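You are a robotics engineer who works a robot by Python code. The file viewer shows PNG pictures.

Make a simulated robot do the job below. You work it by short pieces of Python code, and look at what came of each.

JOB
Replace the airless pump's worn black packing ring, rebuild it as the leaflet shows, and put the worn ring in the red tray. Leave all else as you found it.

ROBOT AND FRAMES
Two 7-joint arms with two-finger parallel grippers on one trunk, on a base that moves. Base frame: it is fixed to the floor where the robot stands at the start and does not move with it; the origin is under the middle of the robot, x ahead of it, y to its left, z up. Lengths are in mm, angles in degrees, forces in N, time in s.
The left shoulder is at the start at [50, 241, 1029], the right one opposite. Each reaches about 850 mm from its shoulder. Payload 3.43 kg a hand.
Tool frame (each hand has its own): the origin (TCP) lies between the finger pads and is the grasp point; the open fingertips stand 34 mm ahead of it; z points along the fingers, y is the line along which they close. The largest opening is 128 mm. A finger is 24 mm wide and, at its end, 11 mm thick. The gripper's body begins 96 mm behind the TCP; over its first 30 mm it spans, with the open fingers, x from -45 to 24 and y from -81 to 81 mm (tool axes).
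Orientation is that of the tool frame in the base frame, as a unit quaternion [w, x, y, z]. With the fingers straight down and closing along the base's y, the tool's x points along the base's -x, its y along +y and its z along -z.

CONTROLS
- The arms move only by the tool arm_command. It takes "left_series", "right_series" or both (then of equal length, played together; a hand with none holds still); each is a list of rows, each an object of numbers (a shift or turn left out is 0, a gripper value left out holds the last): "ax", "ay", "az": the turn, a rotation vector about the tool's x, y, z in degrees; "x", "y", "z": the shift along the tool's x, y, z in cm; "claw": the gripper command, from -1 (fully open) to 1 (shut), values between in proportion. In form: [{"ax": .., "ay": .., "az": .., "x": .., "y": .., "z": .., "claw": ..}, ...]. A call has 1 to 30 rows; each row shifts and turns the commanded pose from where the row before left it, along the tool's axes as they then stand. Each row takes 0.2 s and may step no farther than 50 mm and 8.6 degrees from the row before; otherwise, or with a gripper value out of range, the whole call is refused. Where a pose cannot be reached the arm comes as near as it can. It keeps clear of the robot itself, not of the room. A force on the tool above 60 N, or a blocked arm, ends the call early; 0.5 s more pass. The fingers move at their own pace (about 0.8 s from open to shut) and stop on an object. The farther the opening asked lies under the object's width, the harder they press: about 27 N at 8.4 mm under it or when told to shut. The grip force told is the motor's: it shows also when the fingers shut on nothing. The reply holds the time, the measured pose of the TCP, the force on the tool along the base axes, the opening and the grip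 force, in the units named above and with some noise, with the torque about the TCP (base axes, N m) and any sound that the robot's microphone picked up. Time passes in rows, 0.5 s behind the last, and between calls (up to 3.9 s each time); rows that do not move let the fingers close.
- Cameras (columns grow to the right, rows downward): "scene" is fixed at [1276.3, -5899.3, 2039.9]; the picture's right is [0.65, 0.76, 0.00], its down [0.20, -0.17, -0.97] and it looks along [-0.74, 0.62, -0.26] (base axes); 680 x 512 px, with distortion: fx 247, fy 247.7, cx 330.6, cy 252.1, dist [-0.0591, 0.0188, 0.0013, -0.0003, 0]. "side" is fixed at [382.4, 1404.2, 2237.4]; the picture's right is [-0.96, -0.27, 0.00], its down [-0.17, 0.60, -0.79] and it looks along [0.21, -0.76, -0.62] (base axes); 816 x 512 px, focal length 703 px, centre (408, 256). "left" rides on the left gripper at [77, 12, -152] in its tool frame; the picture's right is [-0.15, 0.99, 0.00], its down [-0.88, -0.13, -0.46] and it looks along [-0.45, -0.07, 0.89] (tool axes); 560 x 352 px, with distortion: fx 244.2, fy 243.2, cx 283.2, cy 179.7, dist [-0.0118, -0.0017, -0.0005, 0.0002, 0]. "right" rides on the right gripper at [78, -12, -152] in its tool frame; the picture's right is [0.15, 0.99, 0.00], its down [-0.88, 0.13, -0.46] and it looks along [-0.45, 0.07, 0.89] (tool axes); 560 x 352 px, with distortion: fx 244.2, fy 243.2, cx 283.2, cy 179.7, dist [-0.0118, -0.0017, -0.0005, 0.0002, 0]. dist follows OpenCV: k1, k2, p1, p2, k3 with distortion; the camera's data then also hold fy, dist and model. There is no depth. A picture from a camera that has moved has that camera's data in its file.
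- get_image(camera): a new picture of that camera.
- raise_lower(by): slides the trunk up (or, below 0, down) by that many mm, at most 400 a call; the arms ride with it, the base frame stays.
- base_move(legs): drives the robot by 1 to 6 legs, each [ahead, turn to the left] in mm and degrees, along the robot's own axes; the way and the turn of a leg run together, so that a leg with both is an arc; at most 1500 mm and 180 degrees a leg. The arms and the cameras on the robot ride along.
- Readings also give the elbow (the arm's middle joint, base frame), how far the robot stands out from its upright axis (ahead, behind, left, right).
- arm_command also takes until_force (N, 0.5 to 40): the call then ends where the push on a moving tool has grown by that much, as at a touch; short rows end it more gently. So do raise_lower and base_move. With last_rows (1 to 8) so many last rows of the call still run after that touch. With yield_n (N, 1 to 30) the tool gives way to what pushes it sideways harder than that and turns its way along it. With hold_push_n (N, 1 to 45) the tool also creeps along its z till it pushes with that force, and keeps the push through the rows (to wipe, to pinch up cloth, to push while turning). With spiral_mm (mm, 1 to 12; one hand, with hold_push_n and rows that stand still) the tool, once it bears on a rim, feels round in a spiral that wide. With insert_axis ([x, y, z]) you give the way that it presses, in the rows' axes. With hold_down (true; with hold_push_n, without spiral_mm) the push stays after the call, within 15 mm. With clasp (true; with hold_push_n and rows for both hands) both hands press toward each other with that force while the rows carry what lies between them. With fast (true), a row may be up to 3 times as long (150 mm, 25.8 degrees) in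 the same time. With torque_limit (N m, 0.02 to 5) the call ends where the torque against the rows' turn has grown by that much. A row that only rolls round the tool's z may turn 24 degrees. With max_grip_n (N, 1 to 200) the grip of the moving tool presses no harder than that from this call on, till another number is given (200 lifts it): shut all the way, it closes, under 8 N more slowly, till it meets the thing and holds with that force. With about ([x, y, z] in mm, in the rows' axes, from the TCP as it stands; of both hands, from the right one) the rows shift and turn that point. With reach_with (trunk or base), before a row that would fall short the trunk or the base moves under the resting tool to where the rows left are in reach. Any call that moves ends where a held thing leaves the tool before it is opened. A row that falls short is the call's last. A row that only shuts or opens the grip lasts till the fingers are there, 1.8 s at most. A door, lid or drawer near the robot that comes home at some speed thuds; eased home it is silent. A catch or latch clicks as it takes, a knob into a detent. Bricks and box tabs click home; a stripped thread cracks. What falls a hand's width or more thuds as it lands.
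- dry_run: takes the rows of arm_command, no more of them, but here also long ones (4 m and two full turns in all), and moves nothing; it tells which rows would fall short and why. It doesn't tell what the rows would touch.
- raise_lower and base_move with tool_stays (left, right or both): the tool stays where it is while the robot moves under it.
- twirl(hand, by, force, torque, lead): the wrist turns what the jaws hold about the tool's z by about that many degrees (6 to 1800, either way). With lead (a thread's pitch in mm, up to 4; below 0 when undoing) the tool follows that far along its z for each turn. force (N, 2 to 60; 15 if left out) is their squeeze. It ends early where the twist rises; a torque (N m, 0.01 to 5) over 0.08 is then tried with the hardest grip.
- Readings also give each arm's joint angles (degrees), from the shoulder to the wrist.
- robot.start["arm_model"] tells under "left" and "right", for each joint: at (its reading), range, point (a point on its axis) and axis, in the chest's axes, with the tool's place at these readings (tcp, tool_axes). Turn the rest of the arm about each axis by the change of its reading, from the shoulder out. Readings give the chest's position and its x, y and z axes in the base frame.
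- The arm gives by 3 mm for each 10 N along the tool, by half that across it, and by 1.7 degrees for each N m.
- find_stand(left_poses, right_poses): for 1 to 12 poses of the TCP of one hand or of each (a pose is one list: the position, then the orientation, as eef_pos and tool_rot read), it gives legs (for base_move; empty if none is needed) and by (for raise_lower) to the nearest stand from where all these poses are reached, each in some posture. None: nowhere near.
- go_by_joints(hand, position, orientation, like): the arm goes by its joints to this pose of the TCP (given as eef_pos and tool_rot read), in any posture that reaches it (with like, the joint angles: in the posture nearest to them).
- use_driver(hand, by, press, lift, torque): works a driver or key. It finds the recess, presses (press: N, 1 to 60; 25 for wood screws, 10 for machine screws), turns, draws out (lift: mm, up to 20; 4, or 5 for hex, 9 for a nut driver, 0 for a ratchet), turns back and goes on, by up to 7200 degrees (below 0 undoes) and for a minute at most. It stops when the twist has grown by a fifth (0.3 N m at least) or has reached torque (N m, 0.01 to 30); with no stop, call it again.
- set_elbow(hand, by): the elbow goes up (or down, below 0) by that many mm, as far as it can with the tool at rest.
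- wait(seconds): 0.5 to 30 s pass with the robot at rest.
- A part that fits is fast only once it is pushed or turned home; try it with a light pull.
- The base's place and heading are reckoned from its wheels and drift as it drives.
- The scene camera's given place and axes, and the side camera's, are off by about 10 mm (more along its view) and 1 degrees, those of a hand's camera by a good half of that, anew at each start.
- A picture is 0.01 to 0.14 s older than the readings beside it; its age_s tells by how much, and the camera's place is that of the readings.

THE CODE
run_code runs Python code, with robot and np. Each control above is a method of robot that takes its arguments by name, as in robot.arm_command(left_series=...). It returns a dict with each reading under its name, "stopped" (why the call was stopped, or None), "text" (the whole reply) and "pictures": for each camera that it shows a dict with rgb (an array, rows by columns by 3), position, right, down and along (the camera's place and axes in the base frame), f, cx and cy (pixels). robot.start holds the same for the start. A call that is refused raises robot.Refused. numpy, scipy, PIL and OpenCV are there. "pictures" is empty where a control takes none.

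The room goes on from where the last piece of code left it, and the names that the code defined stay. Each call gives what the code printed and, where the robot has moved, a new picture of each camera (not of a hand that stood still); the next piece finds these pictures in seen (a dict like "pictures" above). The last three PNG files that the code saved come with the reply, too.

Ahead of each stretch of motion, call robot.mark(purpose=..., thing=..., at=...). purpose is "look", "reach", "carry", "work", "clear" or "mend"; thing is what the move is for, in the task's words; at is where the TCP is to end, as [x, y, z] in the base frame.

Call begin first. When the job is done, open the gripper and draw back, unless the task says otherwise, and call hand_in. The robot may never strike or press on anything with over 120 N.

Request:
begin()

```text
The code runs in /workdir/runs/start0.
t: 0.0
left_eef_pos: [439.9, 26.5, 1147.1]
left_tool_rot: [0.001, -0.001, 1.0, 0.001]
left_wrist_force: [-0.1, -0.3, 1.0]
left_ft_torque: [-0.01, 0.03, -0.02]
left_grip_width: 128.2
left_grasp_force: 0.1
left_joint angles: [133.9, 2.8, -93.7, 50.9, -52.9, 115.2, -124.7]
left_elbow: [273.3, 235.4, 1243.7]
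right_eef_pos: [374.7, -342.9, 1158.4]
right_tool_rot: [-0.001, 0.0, 1.0, 0.0]
right_wrist_force: [-0.3, 0.5, -0.3]
right_ft_torque: [0.0, 0.01, 0.03]
right_grip_width: 128.0
right_grasp_force: 0.1
right_joint angles: [-12.0, 140.3, 38.7, 78.0, -41.9, 112.4, -158.7]
right_elbow: [114.6, -429.4, 1265.3]
trunk travel left (down, up): [-200.0, 201.0]
robot x, y, heading: [-3.1, -0.2, -0.0]
stands out: [487.0, 280.0, 301.0, 501.0]
chest position: [-0.2, 0.3, 1028.0]
chest axes: [[1.0, 0.0, 0.0], [0.0, 1.0, 0.0], [0.0, 0.0, 1.0]]
at 0 s; pictures: scene, right, left, side
```

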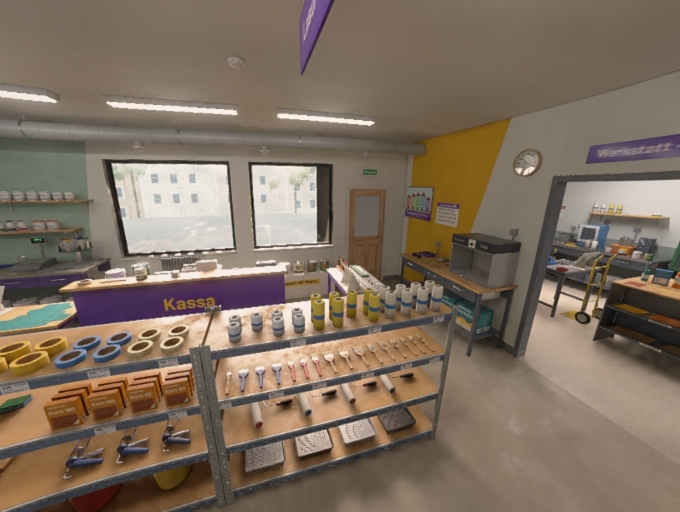

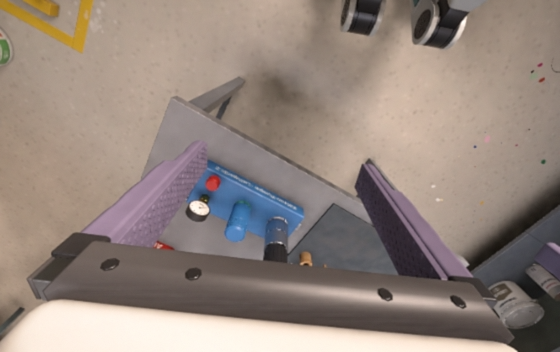

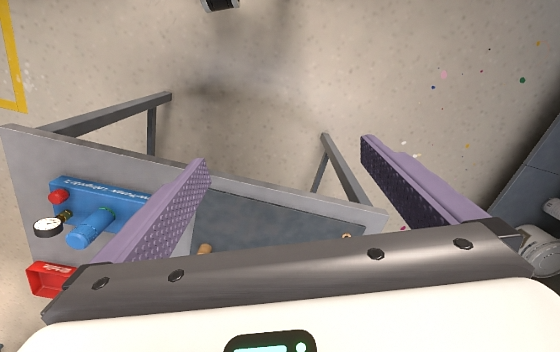

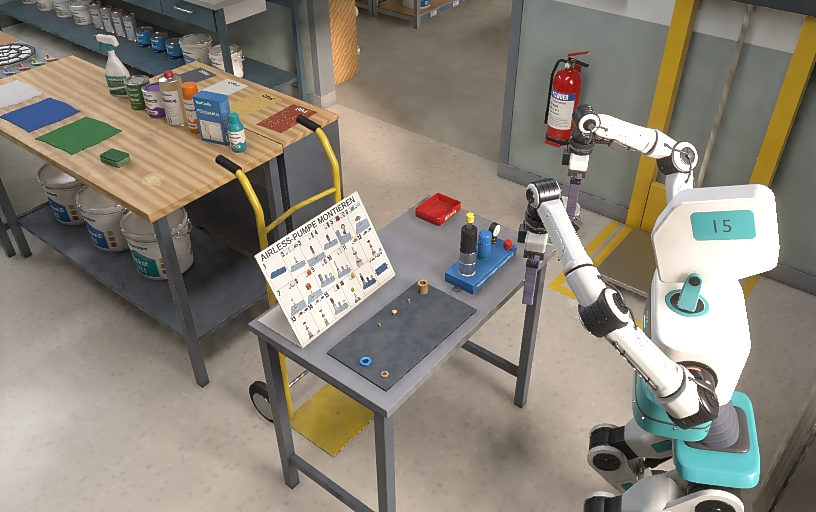

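```python
from PIL import Image
import cv2, json
print(robot.start.keys())
P=robot.start['pictures']
for k,v in P.items():
    print(k,{a:(b if a!='rgb' else b.shape) for a,b in v.items()})
def crop(rgb,box,s,name):
    im=Image.fromarray(rgb).crop(box)
    im=im.resize((int(im.width*s),int(im.height*s)),Image.LANCZOS); im.save(name)
crop(P['side']['rgb'],(240,170,560,430),4,'a.png')
crop(P['side']['rgb'],(245,185,405,355),7,'b.png')
print(robot.start['arm_model'])
```

```text
dict_keys(['stopped', 'text', 't', 'left_eef_pos', 'left_tool_rot', 'left_wrist_force', 'left_ft_torque', 'left_grip_width', 'left_grasp_force', 'left_joint angles', 'left_elbow', 'right_eef_pos', 'right_tool_rot', 'right_wrist_force', 'right_ft_torque', 'right_grip_width', 'right_grasp_force', 'right_joint angles', 'right_elbow', 'trunk travel left (down, up)', 'robot x, y, heading', 'stands out', 'chest position', 'chest axes', 'pictures', 'arm_model'])
scene {'position': array([ 1276.3, -5899.3,  2039.9]), 'right': array([0.6465, 0.7629, 0.    ]), 'down': array([ 0.1998, -0.1693, -0.9651]), 'along': array([-0.7363,  0.6239, -0.2619]), 'f': 247.0, 'cx': 330.6, 'cy': 252.1, 'fy': 247.7, 'dist': array([-0.0591,  0.0188,  0.0013, -0.0003,  0.    ]), 'model': 'radial', 'age_s': 0.023, 'rgb': (512, 680, 3)}
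right {'position': array([ 295.8, -352.9, 1310.5]), 'right': array([-1.456e-01,  9.894e-01,  9.000e-04]), 'down': array([0.8808, 0.1293, 0.4554]), 'along': array([ 0.4504,  0.0671, -0.8902]), 'f': 244.2, 'cx': 283.2, 'cy': 179.7, 'fy': 243.2, 'dist': array([-0.0118, -0.0017, -0.0005,  0.0002,  0.    ]), 'model': 'radial', 'age_s': 0.044, 'rgb': (352, 560, 3)}
left {'position': array([ 363.3,   37.4, 1299.7]), 'right': array([ 0.1445,  0.9895, -0.001 ]), 'down': array([ 0.881 , -0.1282,  0.4555]), 'along': array([ 0.4506, -0.0667, -0.8903]), 'f': 244.2, 'cx': 283.2, 'cy': 179.7, 'fy': 243.2, 'dist': array([-0.0118, -0.0017, -0.0005,  0.0002,  0.    ]), 'model': 'radial', 'age_s': 0.041, 'rgb': (352, 560, 3)}
side {'position': array([ 382.4, 1404.2, 2237.4]), 'right': array([-0.9633, -0.2686,  0.    ]), 'down': array([-0.166 ,  0.5954, -0.7861]), 'along': array([ 0.2111, -0.7572, -0.6181]), 'f': 703.4, 'cx': 408.0, 'cy': 256.0, 'age_s': 0.036, 'rgb': (512, 816, 3)}
{'left': {'at': [133.87, 2.8, -93.71, 50.94, -52.93, 115.16, -124.7], 'range': [[-66.0, 170.0], [-23.0, 147.0], [-147.0, 147.0], [2.0, 144.0], [-164.0, 164.0], [-115.0, 115.0], [-172.0, 172.0]], 'point': [[50.0, 176.8, 0.0], [50.0, 241.2, 0.0], [117.0, 245.7, 64.4], [274.8, 236.4, 214.3], [334.5, 178.3, 266.2], [439.7, 26.7, 353.1], [439.8, 26.7, 298.1]], 'axis': [[0.0, -1.0, 0.0], [-0.6931, 0.0, 0.7209], [-0.72, -0.0489, -0.6922], [0.6893, 0.0646, -0.7216], [-0.5158, 0.7432, -0.4262], [0.8214, 0.5703, 0.0003], [-0.0009, 0.0007, 1.0]], 'slides': [False, False, False, False, False, False, False], 'tcp': [439.9, 26.6, 117.1], 'tool_axes': [[-1.0, -0.0012, -0.0009], [-0.0012, 1.0, -0.0007], [0.0009, -0.0007, -1.0]]}, 'right': {'at': [-11.99, 140.25, 38.69, 77.95, -41.91, 112.37, -158.66], 'range': [[-66.0, 170.0],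 [-23.0, 147.0], [-147.0, 147.0], [2.0, 144.0], [-164.0, 164.0], [-115.0, 115.0], [-172.0, 172.0]], 'point': [[50.0, -176.7, 0.0], [50.0, -241.1, 0.0], [64.9, -300.6, 69.9], [116.5, -429.7, 237.7], [198.7, -411.9, 288.0], [374.4, -343.3, 365.7], [374.4, -343.3, 310.7]], 'axis': [[0.0, -1.0, 0.0], [-0.9782, 0.0, 0.2078], [0.1598, -0.6394, 0.7521], [-0.5077, 0.6002, 0.6181], [0.8613, 0.3366, 0.3807], [-0.3642, 0.9313, 0.0005], [-0.0001, 0.0005, -1.0]], 'slides': [False, False, False, False, False, False, False], 'tcp': [374.4, -343.2, 129.7], 'tool_axes': [[-1.0, -0.0003, 0.0001], [-0.0003, 1.0, 0.0005], [-0.0001, 0.0005, -1.0]]}}
at 0 s; pictures: a.png, b.png
```

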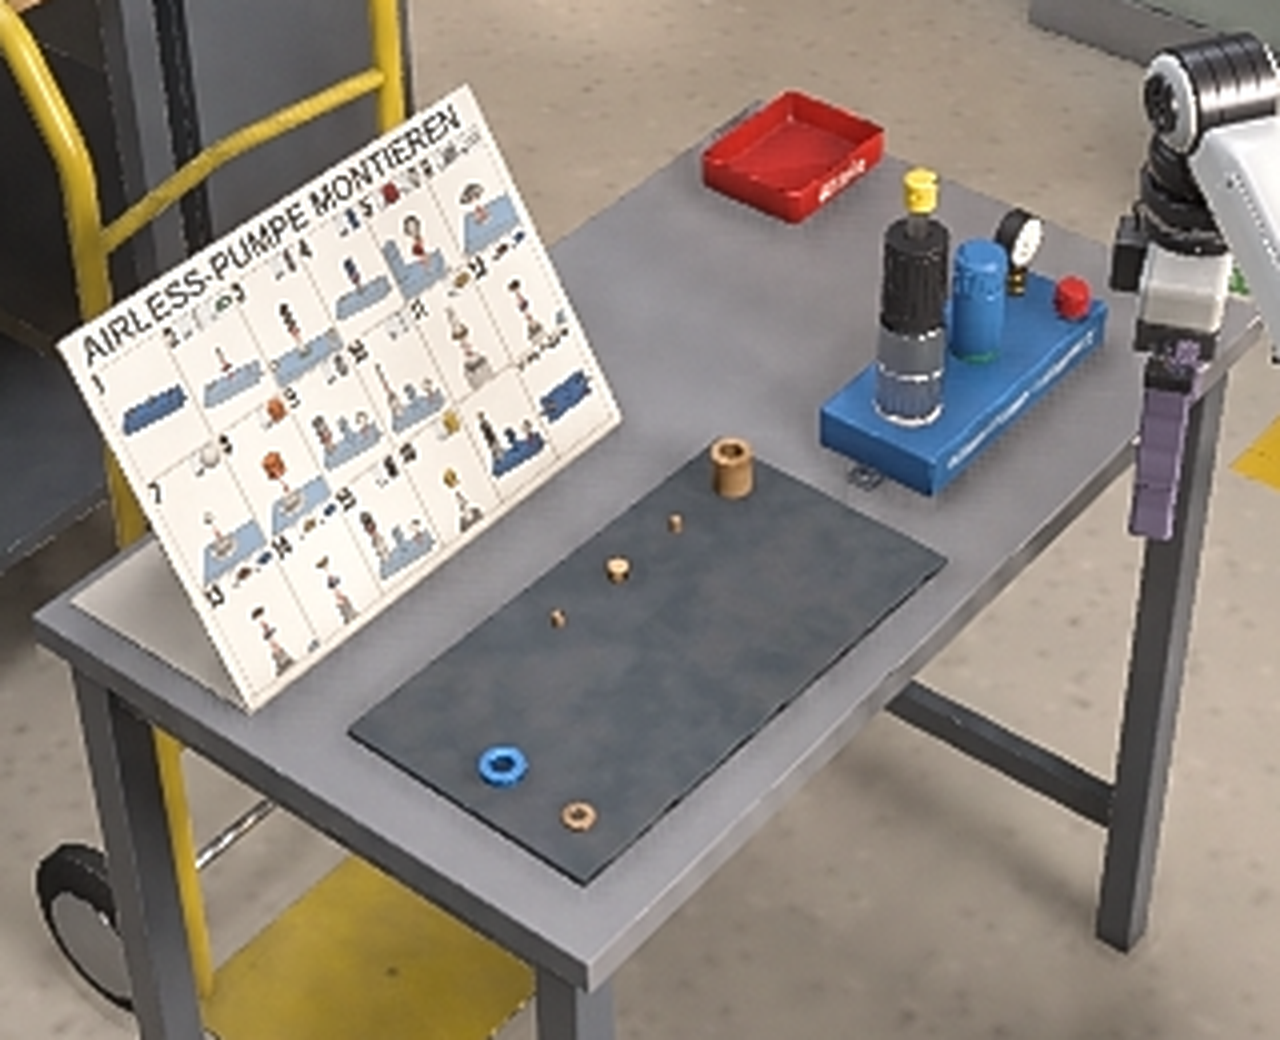

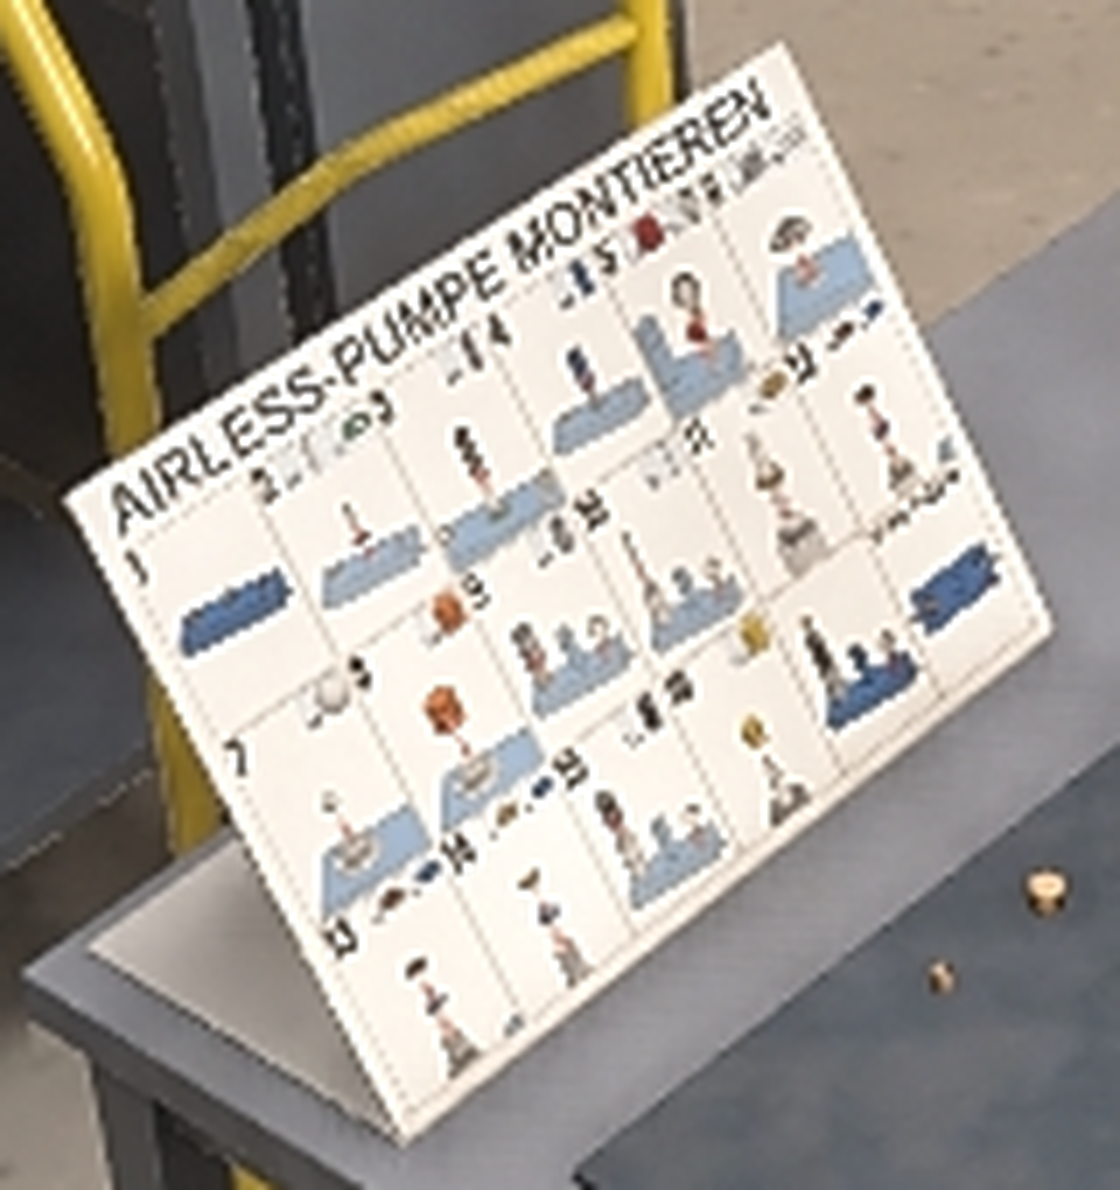

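```python
from scipy.spatial.transform import Rotation as Rot
np.set_printoptions(precision=1,suppress=True,linewidth=160)
def K(c): return np.array([[c['f'],0,c['cx']],[0,c.get('fy',c['f']),c['cy']],[0,0,1.]])
def D(c): return np.array(c.get('dist',np.zeros(5)),float)
def Rc(c):
    M=np.array([c['right'],c['down'],c['along']],float).T
    u,s,vt=np.linalg.svd(M); return u@vt
def ray(c,uv):
    p=cv2.undistortPoints(np.array([[uv]],float),K(c),D(c))[0,0]
    d=Rc(c)@np.array([p[0],p[1],1]); return np.array(c['position'],float),d/np.linalg.norm(d)
def proj(c,X):
    X=np.atleast_2d(np.array(X,float)); q=(X-np.array(c['position']))@Rc(c)
    r=cv2.projectPoints(q,np.zeros(3),np.zeros(3),K(c),D(c))[0][:,0]
    return r if len(r)>1 else r[0]
def onz(c,uv,z):
    o,d=ray(c,uv); return o+d*(z-o[2])/d[2]
def tri(obs):
    A=np.zeros((3,3));b=np.zeros(3);rs=[]
    for c,uv in obs:
        o,d=ray(c,uv); M=np.eye(3)-np.outer(d,d);A+=M;b+=M@o;rs.append((o,M))
    X=np.linalg.solve(A,b); return X,np.array([np.linalg.norm(M@(X-o)) for o,M in rs])
S,L,R=P['side'],P['left'],P['right']
print('red',tri([(S,(508,243)),(L,(59,194)),(R,(213,182))]))
print('gauge',tri([(S,(496,230)),(L,(48,228)),(R,(198,209))]))
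print('blue top',tri([(S,(485,234)),(L,(76,242)),(R,(234,233))]))
print('corner',tri([(S,(387,411)),(L,(388,212))]))
print('ring',tri([(S,(384.5,374)),(L,(346,237))]))
print('bush',tri([(S,(423,282)),(L,(205,249)),(R,(306,257))]))
crop(L['rgb'],(0,100,280,320),4,'a.png');crop(R['rgb'],(130,130,400,290),4,'b.png')
```

```text
red (array([ 557.8, -468.5,  846.9]), array([ 9.6, 11.4,  2.3]))
gauge (array([ 607.1, -487.5,  884.9]), array([14.9, 15.9,  1.5]))
blue top (array([ 629.2, -406. ,  920. ]), array([13.7, 15.1,  1.8]))
corner (array([762.1, 256.1, 769.9]), array([2.9, 2.9]))
ring (array([806.8, 143.2, 788.2]), array([9.1, 9.1]))
bush (array([ 781.2, -223.9,  814.8]), array([6.4, 6.7, 8.2]))
at 0 s; pictures: a.png, b.png
```

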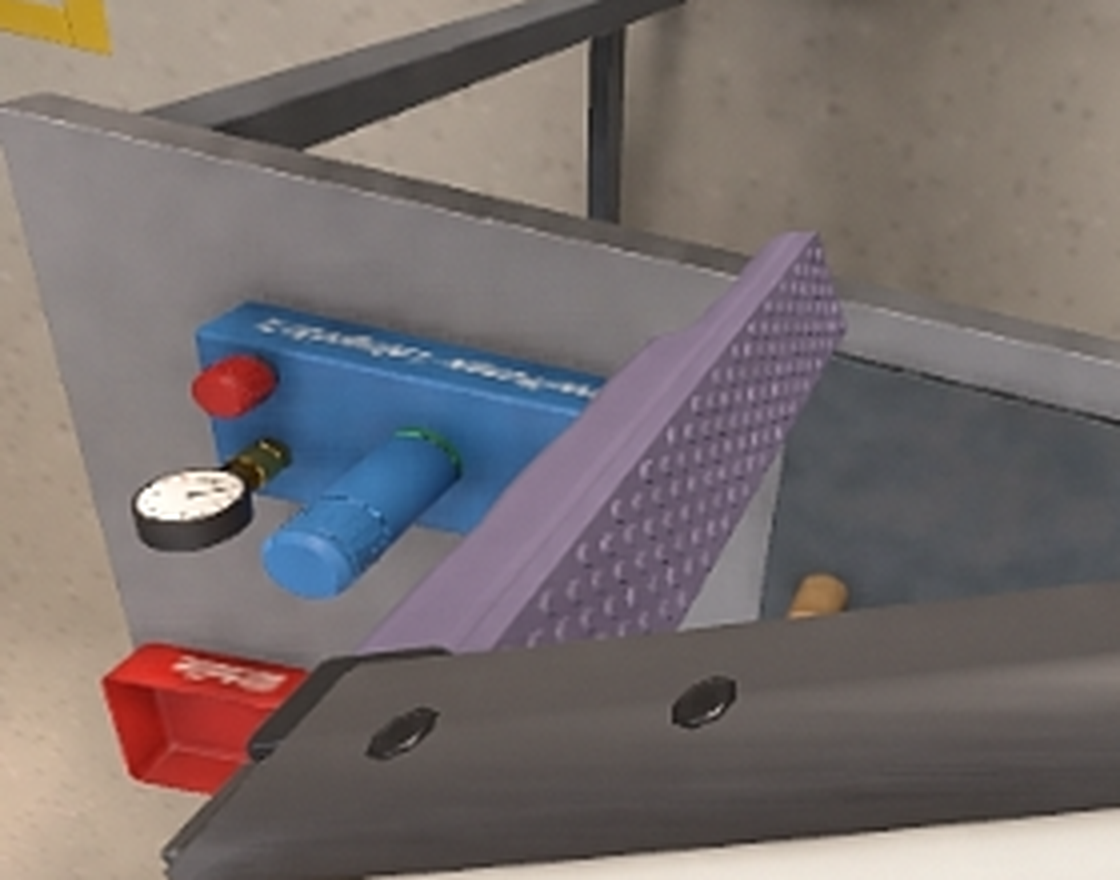

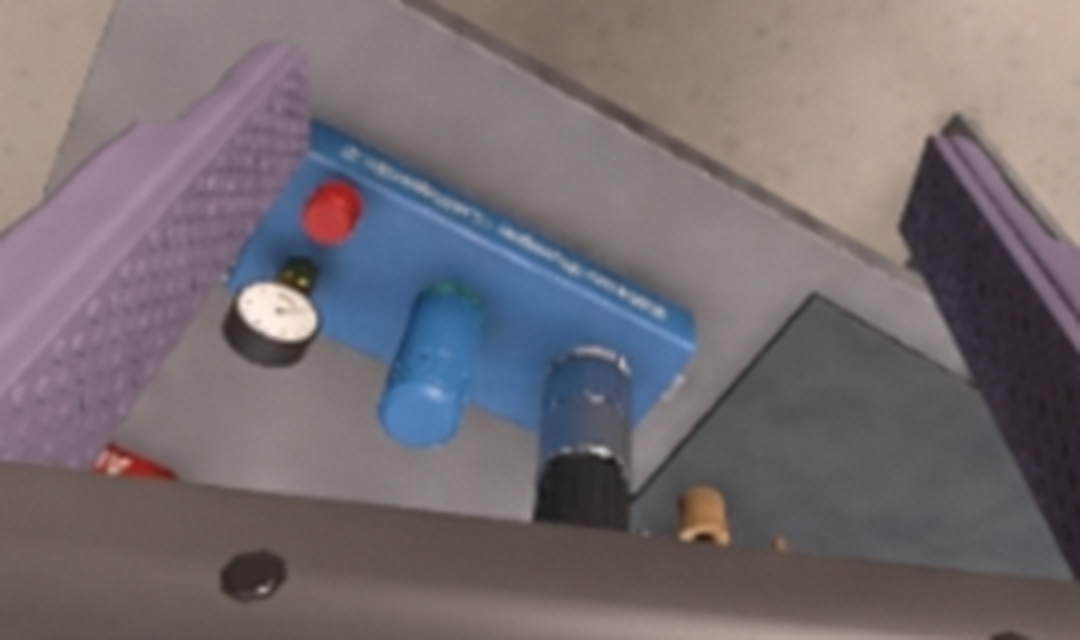

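```python
def s4(u,v): return (240+u/4-0.375,170+v/4-0.375)
zt=780
for n,uv in dict(tabNL=(587,968),tabFL=(35,615),tabFR=(762,100),matNL=(587,882),matFL=(349,735),matNR=(947,562),matFR=(720,437),leafBL=(250,712),leafBR=(622,420),leafback=(72,600),blue=(502,768),brass=(578,818),p1=(558,625),p2=(618,578),p3=(675,529),bush=(732,487),pumpNL=(932,494),pumpFL=(822,443),pumpNR=(1103,335),clip=(865,476),tray=(795,180)).items():
    print(n,onz(S,s4(*uv),zt))
print('L corners',onz(L,(388,212),zt),onz(L,(0,126),zt),'R',onz(R,(175,97),zt), onz(R,(333.5,203.5),zt))
# leaflet top corners
for z in (1000,1030,1060):
  print(z,onz(S,s4(58,345),z),onz(S,s4(466,85),z))
# pump column
for n,uv in dict(base=(909,410),mid=(911,375),nutbot=(913,325),nuttop=(917,232),capbot=(920,208),captop=(921,177)).items():
    o,d=ray(S,s4(*uv)); print(n,o,d*1000)
print(onz(S,s4(909,405),812))
```

```text
tabNL [757.8 268.5 780. ]
tabFL [1252.2   60.7  780. ]
tabFR [ 900.4 -764.2  780. ]
matNL [779.2 198.4 780. ]
matFL [982.3 113.4 780. ]
matNR [ 607.3 -179.7  780. ]
matFR [ 812.1 -276.5  780. ]
leafBL [1059.   111.2  780. ]
leafBR [ 894.2 -275.8  780. ]
leafback [1232.5   38.3  780. ]
blue [867.3 114.5 780. ]
brass [801.9 145.  780. ]
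p1 [872.6 -34.  780. ]
p2 [844.1 -95.1 780. ]
p3 [ 817.4 -160.2  780. ]
bush [ 787.4 -219.9  780. ]
pumpNL [ 634. -254.  780.]
pumpFL [ 731.4 -291.2  780. ]
pumpNR [ 535.7 -492.1  780. ]
clip [ 689.3 -261.   780. ]
tray [ 839.3 -644.4  780. ]
L corners [757.8 251.5 780. ] [ 405.9 -597.   780. ] R [ 404.7 -564.4  780. ] [ 613.7 -174.9  780. ]
1000 [1227.1    5.4 1000. ] [1057.5 -394.1 1000. ]
1030 [1206.7   39.3 1030. ] [1041.2 -350.5 1030. ]
1060 [1186.2   73.2 1060. ] [1024.8 -306.9 1060. ]
base [ 382.4 1404.2 2237.4] [ 126.2 -763.2 -633.7]
mid [ 382.4 1404.2 2237.4] [ 127.6 -770.9 -624.1]
nutbot [ 382.4 1404.2 2237.4] [ 129.9 -781.6 -610.2]
nuttop [ 382.4 1404.2 2237.4] [ 133.8 -800.8 -583.7]
capbot [ 382.4 1404.2 2237.4] [ 134.2 -805.8 -576.8]
captop [ 382.4 1404.2 2237.4] [ 135.6 -811.9 -567.8]
[ 667.6 -318.5  812. ]
at 0 s; pictures: none, as the robot has not moved
```

```python
print(onz(R,(362,30),60),onz(R,(440,45),60))
TH=np.radians(-22.9)
U=np.array([np.cos(TH),np.sin(TH),0]);V=np.array([-np.sin(TH),np.cos(TH),0]);Z=np.array([0,0,1.])
def W(u,v,z): return U*u+V*v+Z*z
def T(X): X=np.array(X,float); return np.array([X@U,X@V,X[2]])
def q2R(q): return Rot.from_quat([q[1],q[2],q[3],q[0]]).as_matrix()
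def R2q(M): q=Rot.from_matrix(M).as_quat(); return [float(q[3]),float(q[0]),float(q[1]),float(q[2])]
st=dict(robot.start)
def upd(r):
    global st
    for k,v in r.items():
        if k!='pictures': st[k]=v
    return r
def show(r,hands=('left','right')):
    upd(r)
    print('t',r.get('t'),'stopped:',r.get('stopped'))
    for h in hands:
        if h+'_eef_pos' in r:
            print(h,'T',T(r[h+'_eef_pos']),'F',T(r[h+'_wrist_force']),'tq',r[h+'_ft_torque'],'w',r[h+'_grip_width'],'gf',r[h+'_grasp_force'],'J',r[h+'_joint angles'])
    known=set(robot.start.keys())
    for k in r:
        if k not in known: print(k,':',r[k])
robot.mark(purpose='reach',thing='airless pump on its table',at=[700,-450,1158])
r=robot.base_move(legs=[[355,-22.9]])
print(r['text']); upd(r);
```

```text
[144.5 -24.2  60. ] [147.5 341.9  60. ]
t: 2.6
left_eef_pos: [766.3, -219.7, 1146.2]
left_tool_rot: [0.0, 0.2, 0.98, -0.001]
left_wrist_force: [0.2, 0.2, -0.2]
left_ft_torque: [-0.04, 0.06, 0.03]
left_grip_width: 128.2
left_grasp_force: 0.0
left_joint angles: [133.9, 2.8, -93.7, 50.9, -53.0, 115.2, -124.7]
left_elbow: [694.8, 36.9, 1241.0]
right_eef_pos: [559.5, -535.1, 1159.0]
right_tool_rot: [0.0, 0.201, 0.98, 0.0]
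right_wrist_force: [0.7, 0.3, -0.3]
right_ft_torque: [0.02, -0.01, 0.01]
right_grip_width: 128.0
right_grasp_force: 0.0
right_joint angles: [-12.0, 140.2, 38.7, 77.9, -41.9, 112.4, -158.7]
right_elbow: [286.0, -515.6, 1268.7]
trunk travel left (down, up): [-200.0, 201.0]
robot x, y, heading: [351.6, -73.7, -23.0]
stands out: [487.0, 280.0, 301.0, 502.0]
chest position: [351.4, -71.4, 1028.7]
chest axes: [[0.9192, -0.3937, -0.0001], [0.3937, 0.9192, 0.0], [0.0001, -0.0001, 1.0]]
at 3 s; pictures: scene, right, left, side
```

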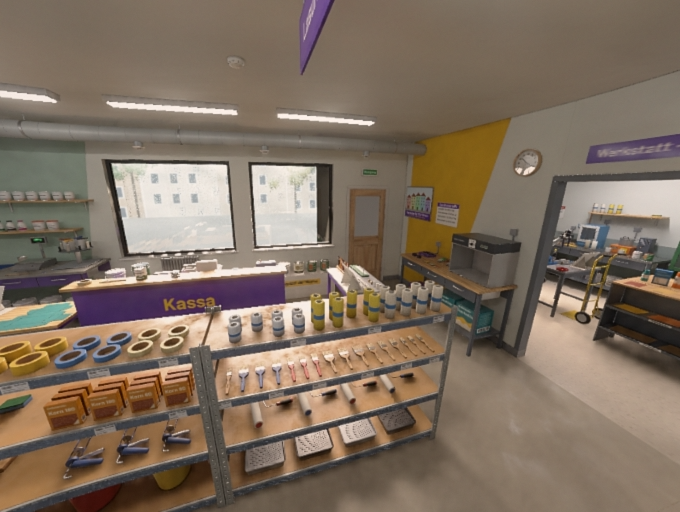

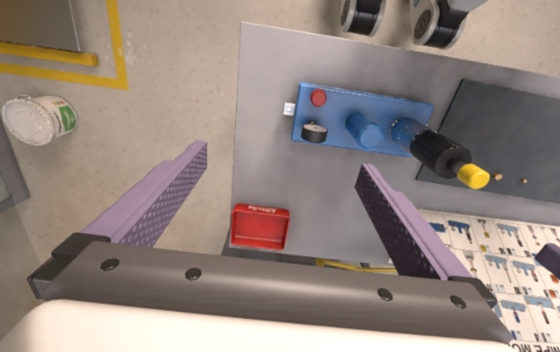

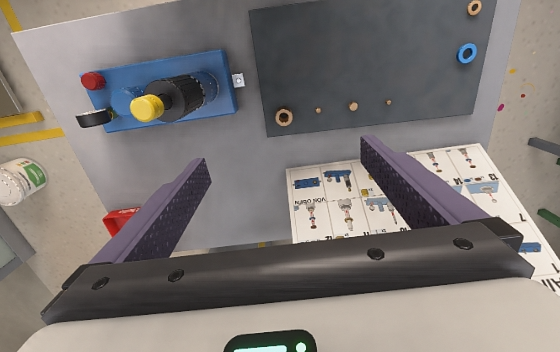

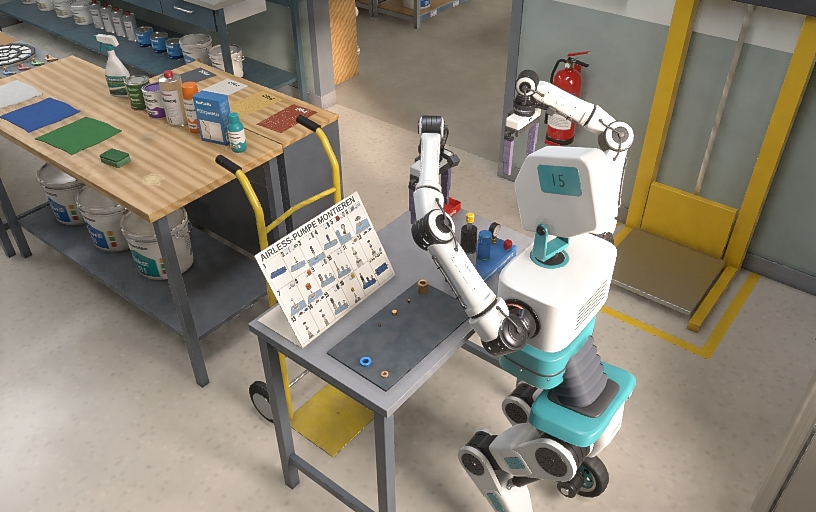

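```python
P1={k:v for k,v in seen.items()}
def avg(cam,n=6):
    ims=[robot.get_image(camera=cam)['pictures'][cam] for i in range(n)]
    c=dict(ims[-1]); c['rgb']=np.mean([i['rgb'].astype(float) for i in ims],0).round().astype(np.uint8)
    for k in ('position','right','down','along'): c[k]=np.mean([i[k] for i in ims],0)
    return c
L1=avg('left');R1=avg('right');S1=avg('side')
crop(L1['rgb'],(60,20,310,160),5,'a.png');crop(R1['rgb'],(270,60,540,210),5,'b.png');crop(L1['rgb'],(270,0,540,260),4,'c.png')
print(robot.get_image(camera='left')['t'] if 't' in robot.get_image(camera='left') else None)
```

```text
None
at 3 s; pictures: a.png, b.png, c.png
```

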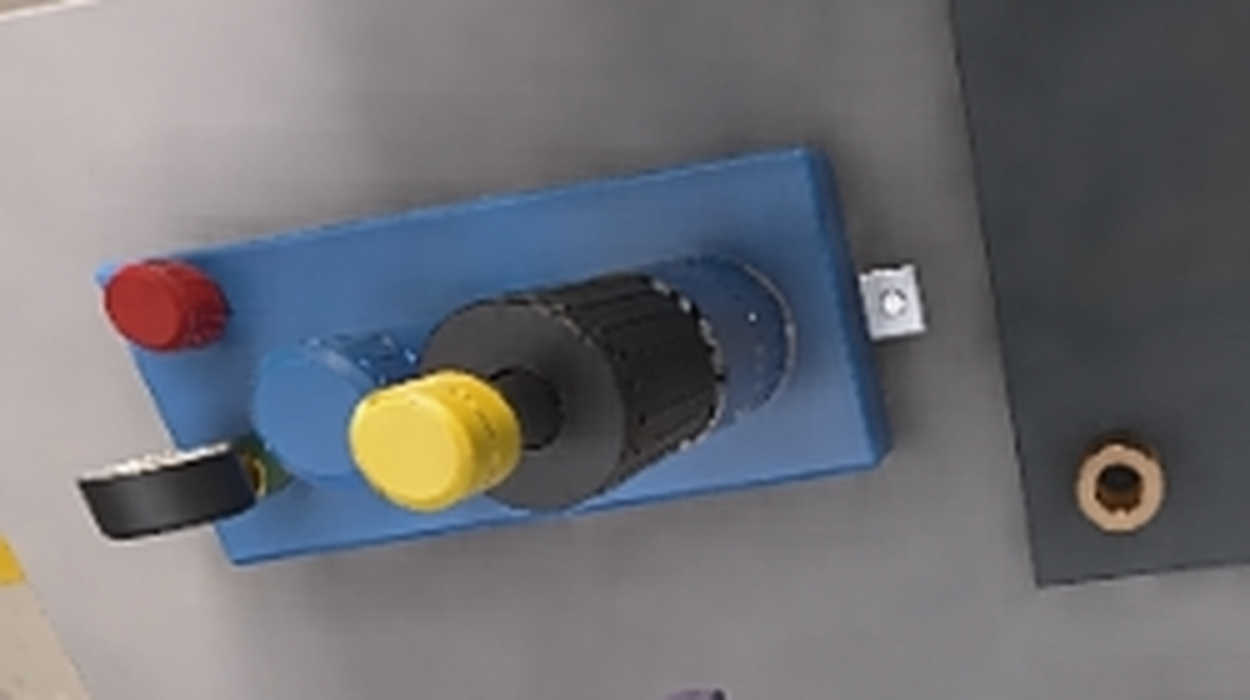

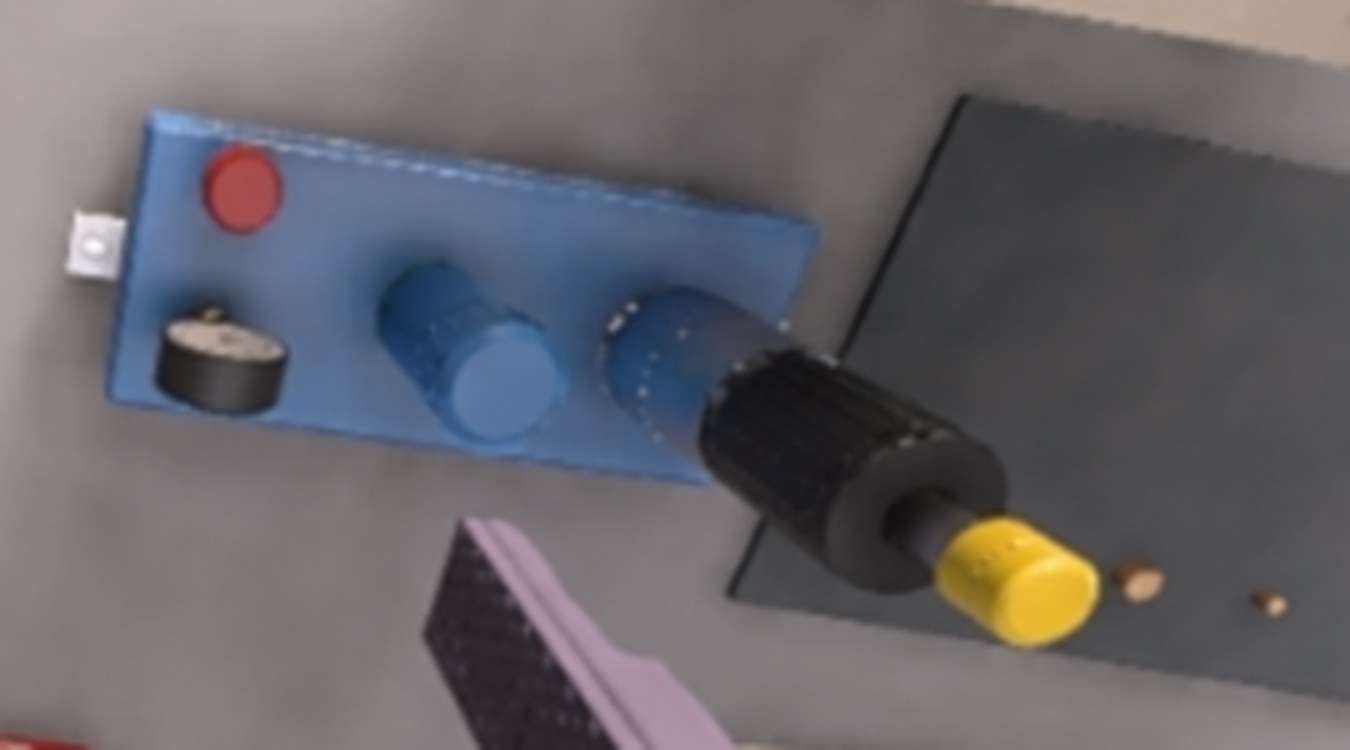

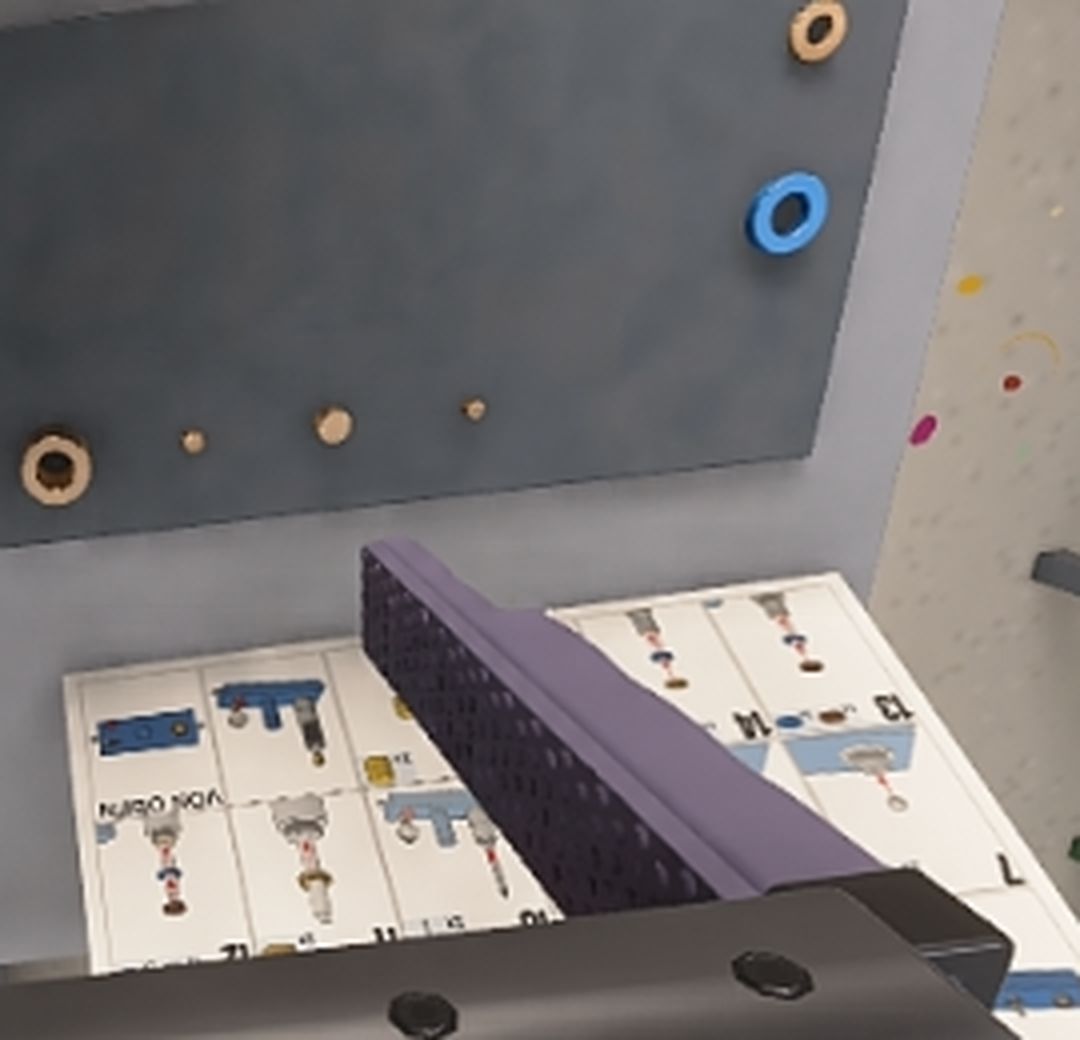

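```python
def cv(box,s): return lambda u,v:(box[0]+(u+0.5)/s-0.5,box[1]+(v+0.5)/s-0.5)
la=cv((60,20),5);rb=cv((270,60),5);lc=cv((270,0),4)
def tt(n,obs):
    X,e=tri(obs);print(n,T(X),e);return X
tt('captop',[(L1,la(412,448)),(R1,rb(1043,600))])
tt('nuttop',[(L1,la(520,405)),(R1,rb(917,515))])
tt('red',[(L1,la(150,308)),(R1,rb(241,191))])
tt('matcorner',[(L1,la(1037,586)),(R1,rb(730,598))])
tt('p2',[(L1,lc(336,426)),(R1,rb(1273,604))])
tt('p3',[(L1,lc(193,442)),(R1,rb(1146,585))])
tt('p2/p1?',[(L1,lc(336,426)),(R1,rb(1146,585))])
tt('p1/p1?',[(L1,lc(475,410)),(R1,rb(1273,604))])
tt('plateFL',[(L1,la(235,565)),(R1,rb(108,402))])
tt('plateNR',[(L1,la(808,148)),(R1,rb(820,228))])
tt('tabcorner',[(L1,(12,33)),(R1,(241,22))])
for n,uv in dict(BR=lc(63,675),BL=lc(835,573),matFL=lc(810,457),blue=lc(790,212),brass=lc(819,30),bush=lc(56,468)).items(): print(n,T(onz(L1,uv,780)))
print(T(st['left_eef_pos']),T(st['right_eef_pos']),T(st['chest position']))
```

```text
captop [ 741.3  -38.4 1054. ] [0.3 0.3]
nuttop [ 740.8  -38.5 1004.8] [0.1 0.1]
red [ 703.  -217.2  866.7] [1.4 1.4]
matcorner [855.7  50.7 812.5] [3.2 3.2]
p2 [797.6 206.9 895. ] [7.1 7.1]
p3 [795.5 149.4 897.9] [6.4 6.4]
p2/p1? [816.7 223.5 827.2] [3.2 3.2]
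p1/p1? [818.5 288.4 826. ] [3.9 3.9]
plateFL [ 793.5 -249.1  842.3] [2. 2.]
plateNR [689.    5.3 839.2] [2.3 2.3]
tabcorner [ 603.4 -367.8  799.3] [1. 1.]
BR [949.9  75.  780. ]
BL [951.8 509.1 780. ]
matFL [883.1 482.3 780. ]
blue [761.9 450.3 780. ]
brass [689.  450.1 780. ]
bush [830.5  88.8 780. ]
[ 791.4   95.8 1146.2] [ 723.6 -275.2 1159. ] [ 351.5   71.  1028.7]
at 3 s; pictures: none, as the robot has not moved
```

```python
from PIL import ImageDraw
M_T=np.array([U,V,Z]).T
def pose(h): return np.array(st[h+'_eef_pos'],float),q2R(st[h+'_tool_rot'])
# camera in tool frame
def cam_in_tool(c,p,Rm): return Rm.T@(np.array(c['position'])-p),Rm.T@Rc(c)
CT={'left':cam_in_tool(L1,*pose('left')),'right':cam_in_tool(R1,*pose('right'))}
print(CT['left'][0],CT['right'][0])
def Rtool(pitch=0,yaw=0,roll=0):
    # down-pointing, closing along V; pitch leans the fingers forward, yaw turns about vertical, roll about tool z
    R0=np.array([[-1,0,0],[0,1,0],[0,0,-1.]])
    return M_T@Rot.from_euler('z',yaw,degrees=True).as_matrix()@Rot.from_euler('y',-pitch,degrees=True).as_matrix()@R0@Rot.from_euler('z',roll,degrees=True).as_matrix()
def simcam(h,p,Rm):
    c=dict(L1 if h=='left' else R1); t,Rr=CT[h]; M=Rm@Rr
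    c.update(position=p+Rm@t,right=M[:,0],down=M[:,1],along=M[:,2]); return c
e=np.array([0.545,0,0.838]);n=np.array([-0.838,0,0.545]);o=np.array([935,490,805.])
def LP(a,b): return W(*(o+np.array([0,-a,0])+b*e))
def simview(p,Rm,name):
    c=simcam('left',p,Rm); im=Image.fromarray(L1['rgb']//3).convert('RGB'); d=ImageDraw.Draw(im)
    d.polygon([(203,158),(211,170),(210,185),(184,254),(90,264),(150,205),(170,183),(182,180)],fill=(150,90,160))
    d.polygon([(361,135),(372,135),(395,152),(407,152),(490,218),(412,229),(361,163)],fill=(150,90,160))
    d.polygon([(40,320),(70,266),(495,217),(535,260),(560,352),(0,352)],fill=(90,90,90))
    for a in np.linspace(0,416,7): d.line([tuple(x) for x in proj(c,[LP(a,b) for b in np.linspace(0,270,8)])],fill='yellow')
    for b in np.linspace(0,270,4): d.line([tuple(x) for x in proj(c,[LP(a,b) for a in np.linspace(0,416,8)])],fill='yellow')
    tips=[T(p+Rm@np.array([x,y,34])) for x in(-12,12) for y in (-75,75)]
    print(name,'tip clear',min((t-o)@n for t in tips),'cam',T(c['position']))
    return im
ims=[simview(W(*p),Rtool(*a),str(i)) for i,(p,a) in enumerate([((925,190,950),(45,0,0)),((930,180,950),(48,10,0)),((925,200,940),(52,10,0)),((930,190,960),(55,12,0))])]
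sheet=Image.new('RGB',(1120,704))
for i,im in enumerate(ims): sheet.paste(im,((i%2)*560,(i//2)*352))
sheet.save('a.png')
```

```text
[  76.7    9.6 -151.2] [  78.3  -11.  -151. ]
0 tip clear 51.66923749239423 cam [ 763.8  199.6 1002.7]
1 tip clear 37.283830371392924 cam [767.1 161.1 994.2]
2 tip clear 36.57865399819261 cam [759.5 180.6 972.7]
3 tip clear 41.855529930649865 cam [763.8 164.5 984. ]
at 3 s; pictures: a.png
```

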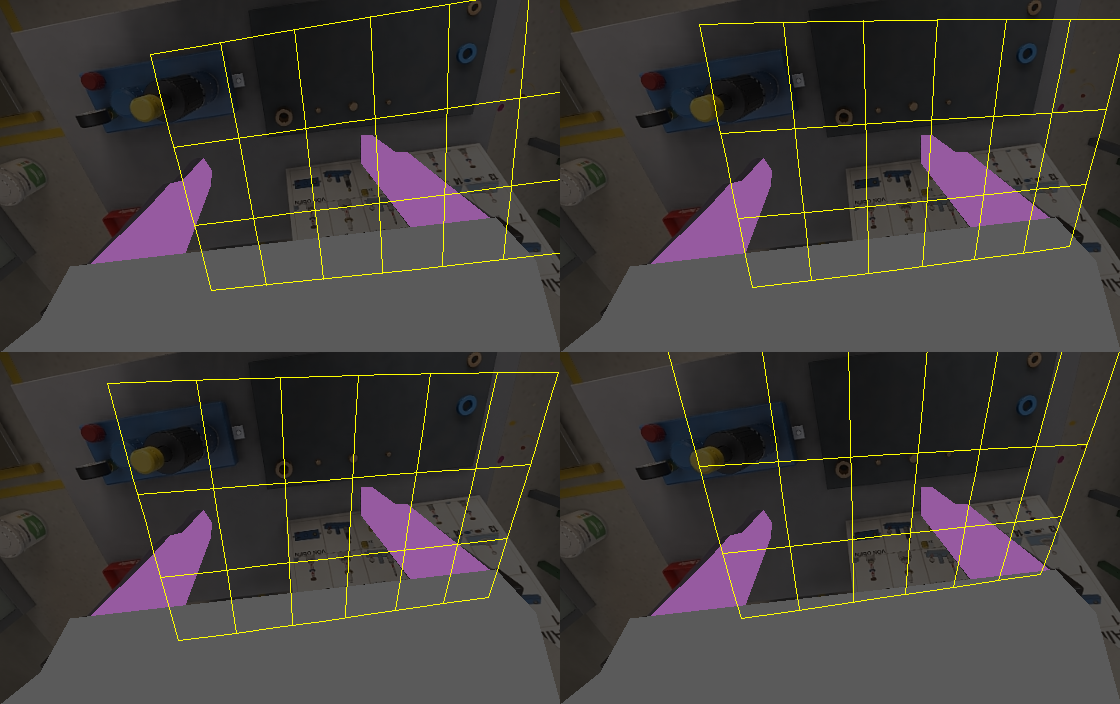

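```python
from scipy.spatial.transform import Slerp
def claw_for(w): return float(np.clip(1-2*w/128.,-1,1))
def rows_from(poses,p0,R0,claws=None):
    rows=[];p,Rm=p0,R0
    for i,(q,Q) in enumerate(poses):
        d=Rm.T@(q-p)/10; rv=Rot.from_matrix(Rm.T@Q).as_rotvec(degrees=True)
        row=dict(x=float(d[0]),y=float(d[1]),z=float(d[2]),ax=float(rv[0]),ay=float(rv[1]),az=float(rv[2]))
        if claws is not None and claws[i] is not None: row['claw']=claws[i]
        rows.append(row);p,Rm=q,Q
    return rows
def path(p0,R0,wps,vmax=40,amax=7,blend=25,n=None,ease=True):
    # wps: list of (pos_base, R); corners rounded, speed eased at both ends
    ps=[np.array(p0,float)]+[np.array(w[0],float) for w in wps]; Rs=[R0]+[w[1] for w in wps]
    cost=[max(np.linalg.norm(ps[i+1]-ps[i])/vmax,np.degrees(Rot.from_matrix(Rs[i].T@Rs[i+1]).magnitude())/amax,1e-4) for i in range(len(wps))]
    s=np.r_[0,np.cumsum(cost)]; tot=s[-1]; sl=Slerp(s,Rot.from_matrix(Rs)); ps=np.array(ps)
    N=n or int(np.ceil(tot+(1.5 if ease else 0)))
    N=max(N,1)
    if ease and N>=3:
        w=np.ones(N);w[0]=w[-1]=0.4
        if N>=6: w[1]=w[-2]=0.85
    else: w=np.ones(N)
    ss=np.cumsum(w)/w.sum()*tot
    out=[]
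    for t in ss:
        t=min(t,tot); hw=min(blend/vmax,t,tot-t); tt_=np.linspace(t-hw,t+hw,9)
        p=np.array([np.interp(tt_,s,ps[:,k]).mean() for k in range(3)])
        out.append((p,sl(t).as_matrix()))
    return out
CMD={}
def plan(h,wps,w=None,wspan=(0,1),start=None,**kw):
    p0,R0=start or pose(h); poses=path(p0,R0,wps,**kw); cl=None
    if w is not None:
        N=len(poses); cl=[claw_for(w) if i>=int(wspan[0]*(N-1)) else None for i in range(N)]
    return rows_from(poses,p0,R0,cl)
def pad(a,b):
    n=max(len(a),len(b)); z=dict(x=0.0)
    return a+[z]*(n-len(a)),b+[z]*(n-len(b))
ims=[simview(W(*p),Rtool(*a),str(i)) for i,(p,a) in enumerate([((930,185,950),(48,16,0)),((930,180,950),(48,20,-4)),((928,175,945),(50,20,-6)),((928,190,945),(50,24,-8))])]
sheet=Image.new('RGB',(1120,704))
for i,im in enumerate(ims): sheet.paste(im,((i%2)*560,(i//2)*352))
sheet.save('a.png')
rows=plan('left',[(W(928,185,950),Rtool(48,20,-4))])
print(len(rows)); print(robot.dry_run(left_series=rows)['text'])
```

```text
0 tip clear 31.53080343431992 cam [770.  149.1 994.2]
1 tip clear 27.618563946771808 cam [774.4 127.9 993.9]
2 tip clear 26.973098913152917 cam [771.9 119.9 983. ]
3 tip clear 23.905602440356848 cam [777.2 121.6 983. ]
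10
every row is in reach
at 3 s; pictures: scene, side, a.png
```

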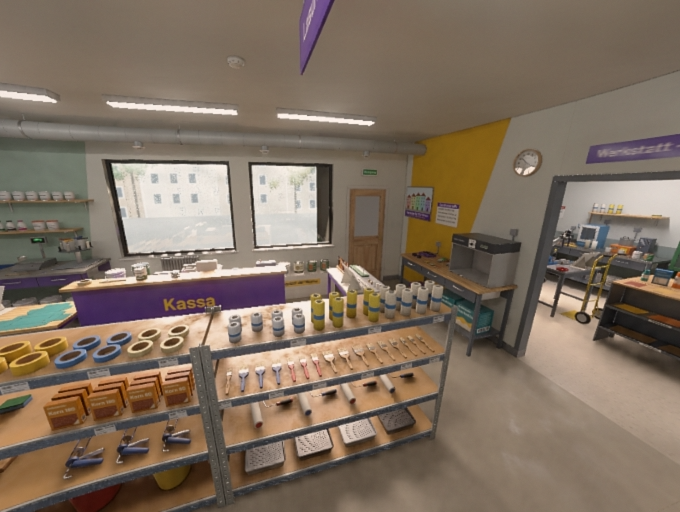

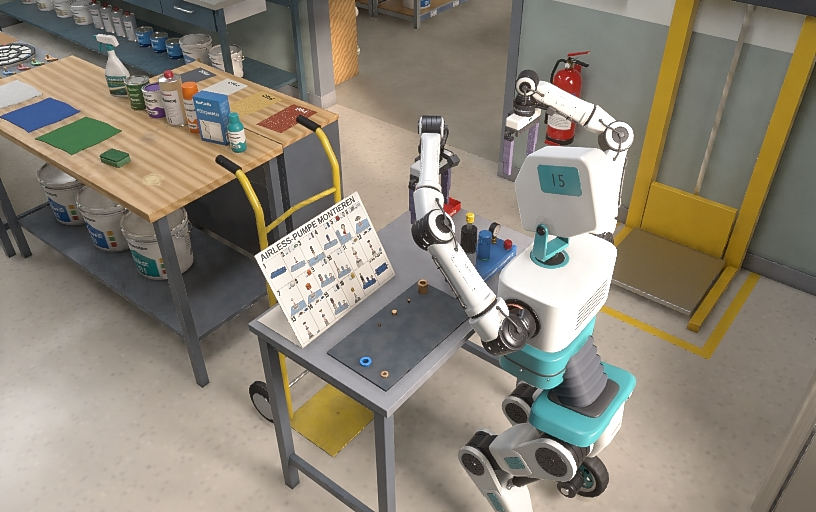

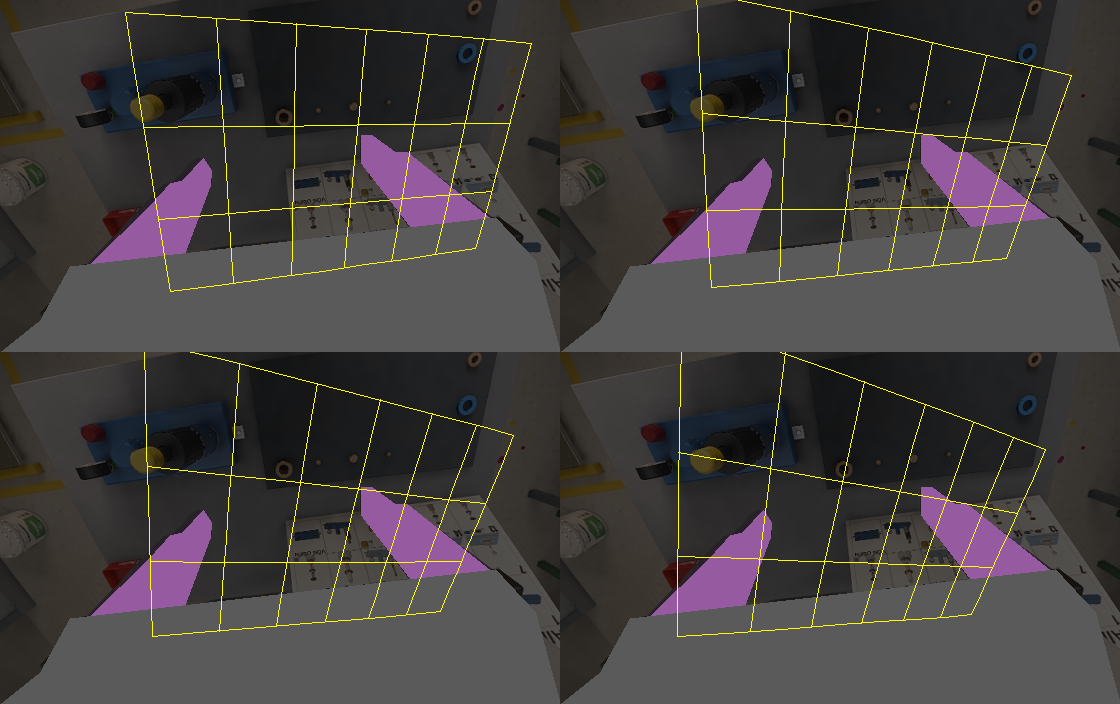

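```python
def go(h,wps,w=None,wspan=(0,1),opts=None,quiet=False,**kw):
    rows=plan(h,wps,w,wspan,**kw)
    r=robot.arm_command(**{h+'_series':rows},**(opts or {}))
    show(r,(h,)); 
    p,Rm=pose(h); print('  err',T(p)-T(wps[-1][0]),'ang',round(np.degrees(Rot.from_matrix(Rm.T@wps[-1][1]).magnitude()),2))
    return r
tgt=W(922,163,952)
robot.mark(purpose='look',thing='leaflet',at=list(map(float,tgt)))
r=go('left',[(tgt,Rtool(47,10,0))])
L2=avg('left',8); L2p=pose('left')
im=Image.fromarray(L2['rgb']).rotate(180)
im.crop((0,90,280,352)).resize((1260,1179),Image.LANCZOS).save('a.png')
im.crop((200,90,480,352)).resize((1260,1179),Image.LANCZOS).save('b.png')
```

```text
t 4.8 stopped: None
left T [922.2 161.5 950.9] F [0.5 1.  0. ] tq [-0.02, 0.02, 0.02] w 128.2 gf 0.0 J [129.2, 18.9, -120.0, 105.5, -106.7, 68.7, -80.4]
left joints allow a turn about the tool's z of : [90.0, -290.0]
  err [ 0.2 -1.5 -1.1] ang 0.17
at 5 s; pictures: scene, left, side, a.png, b.png
```

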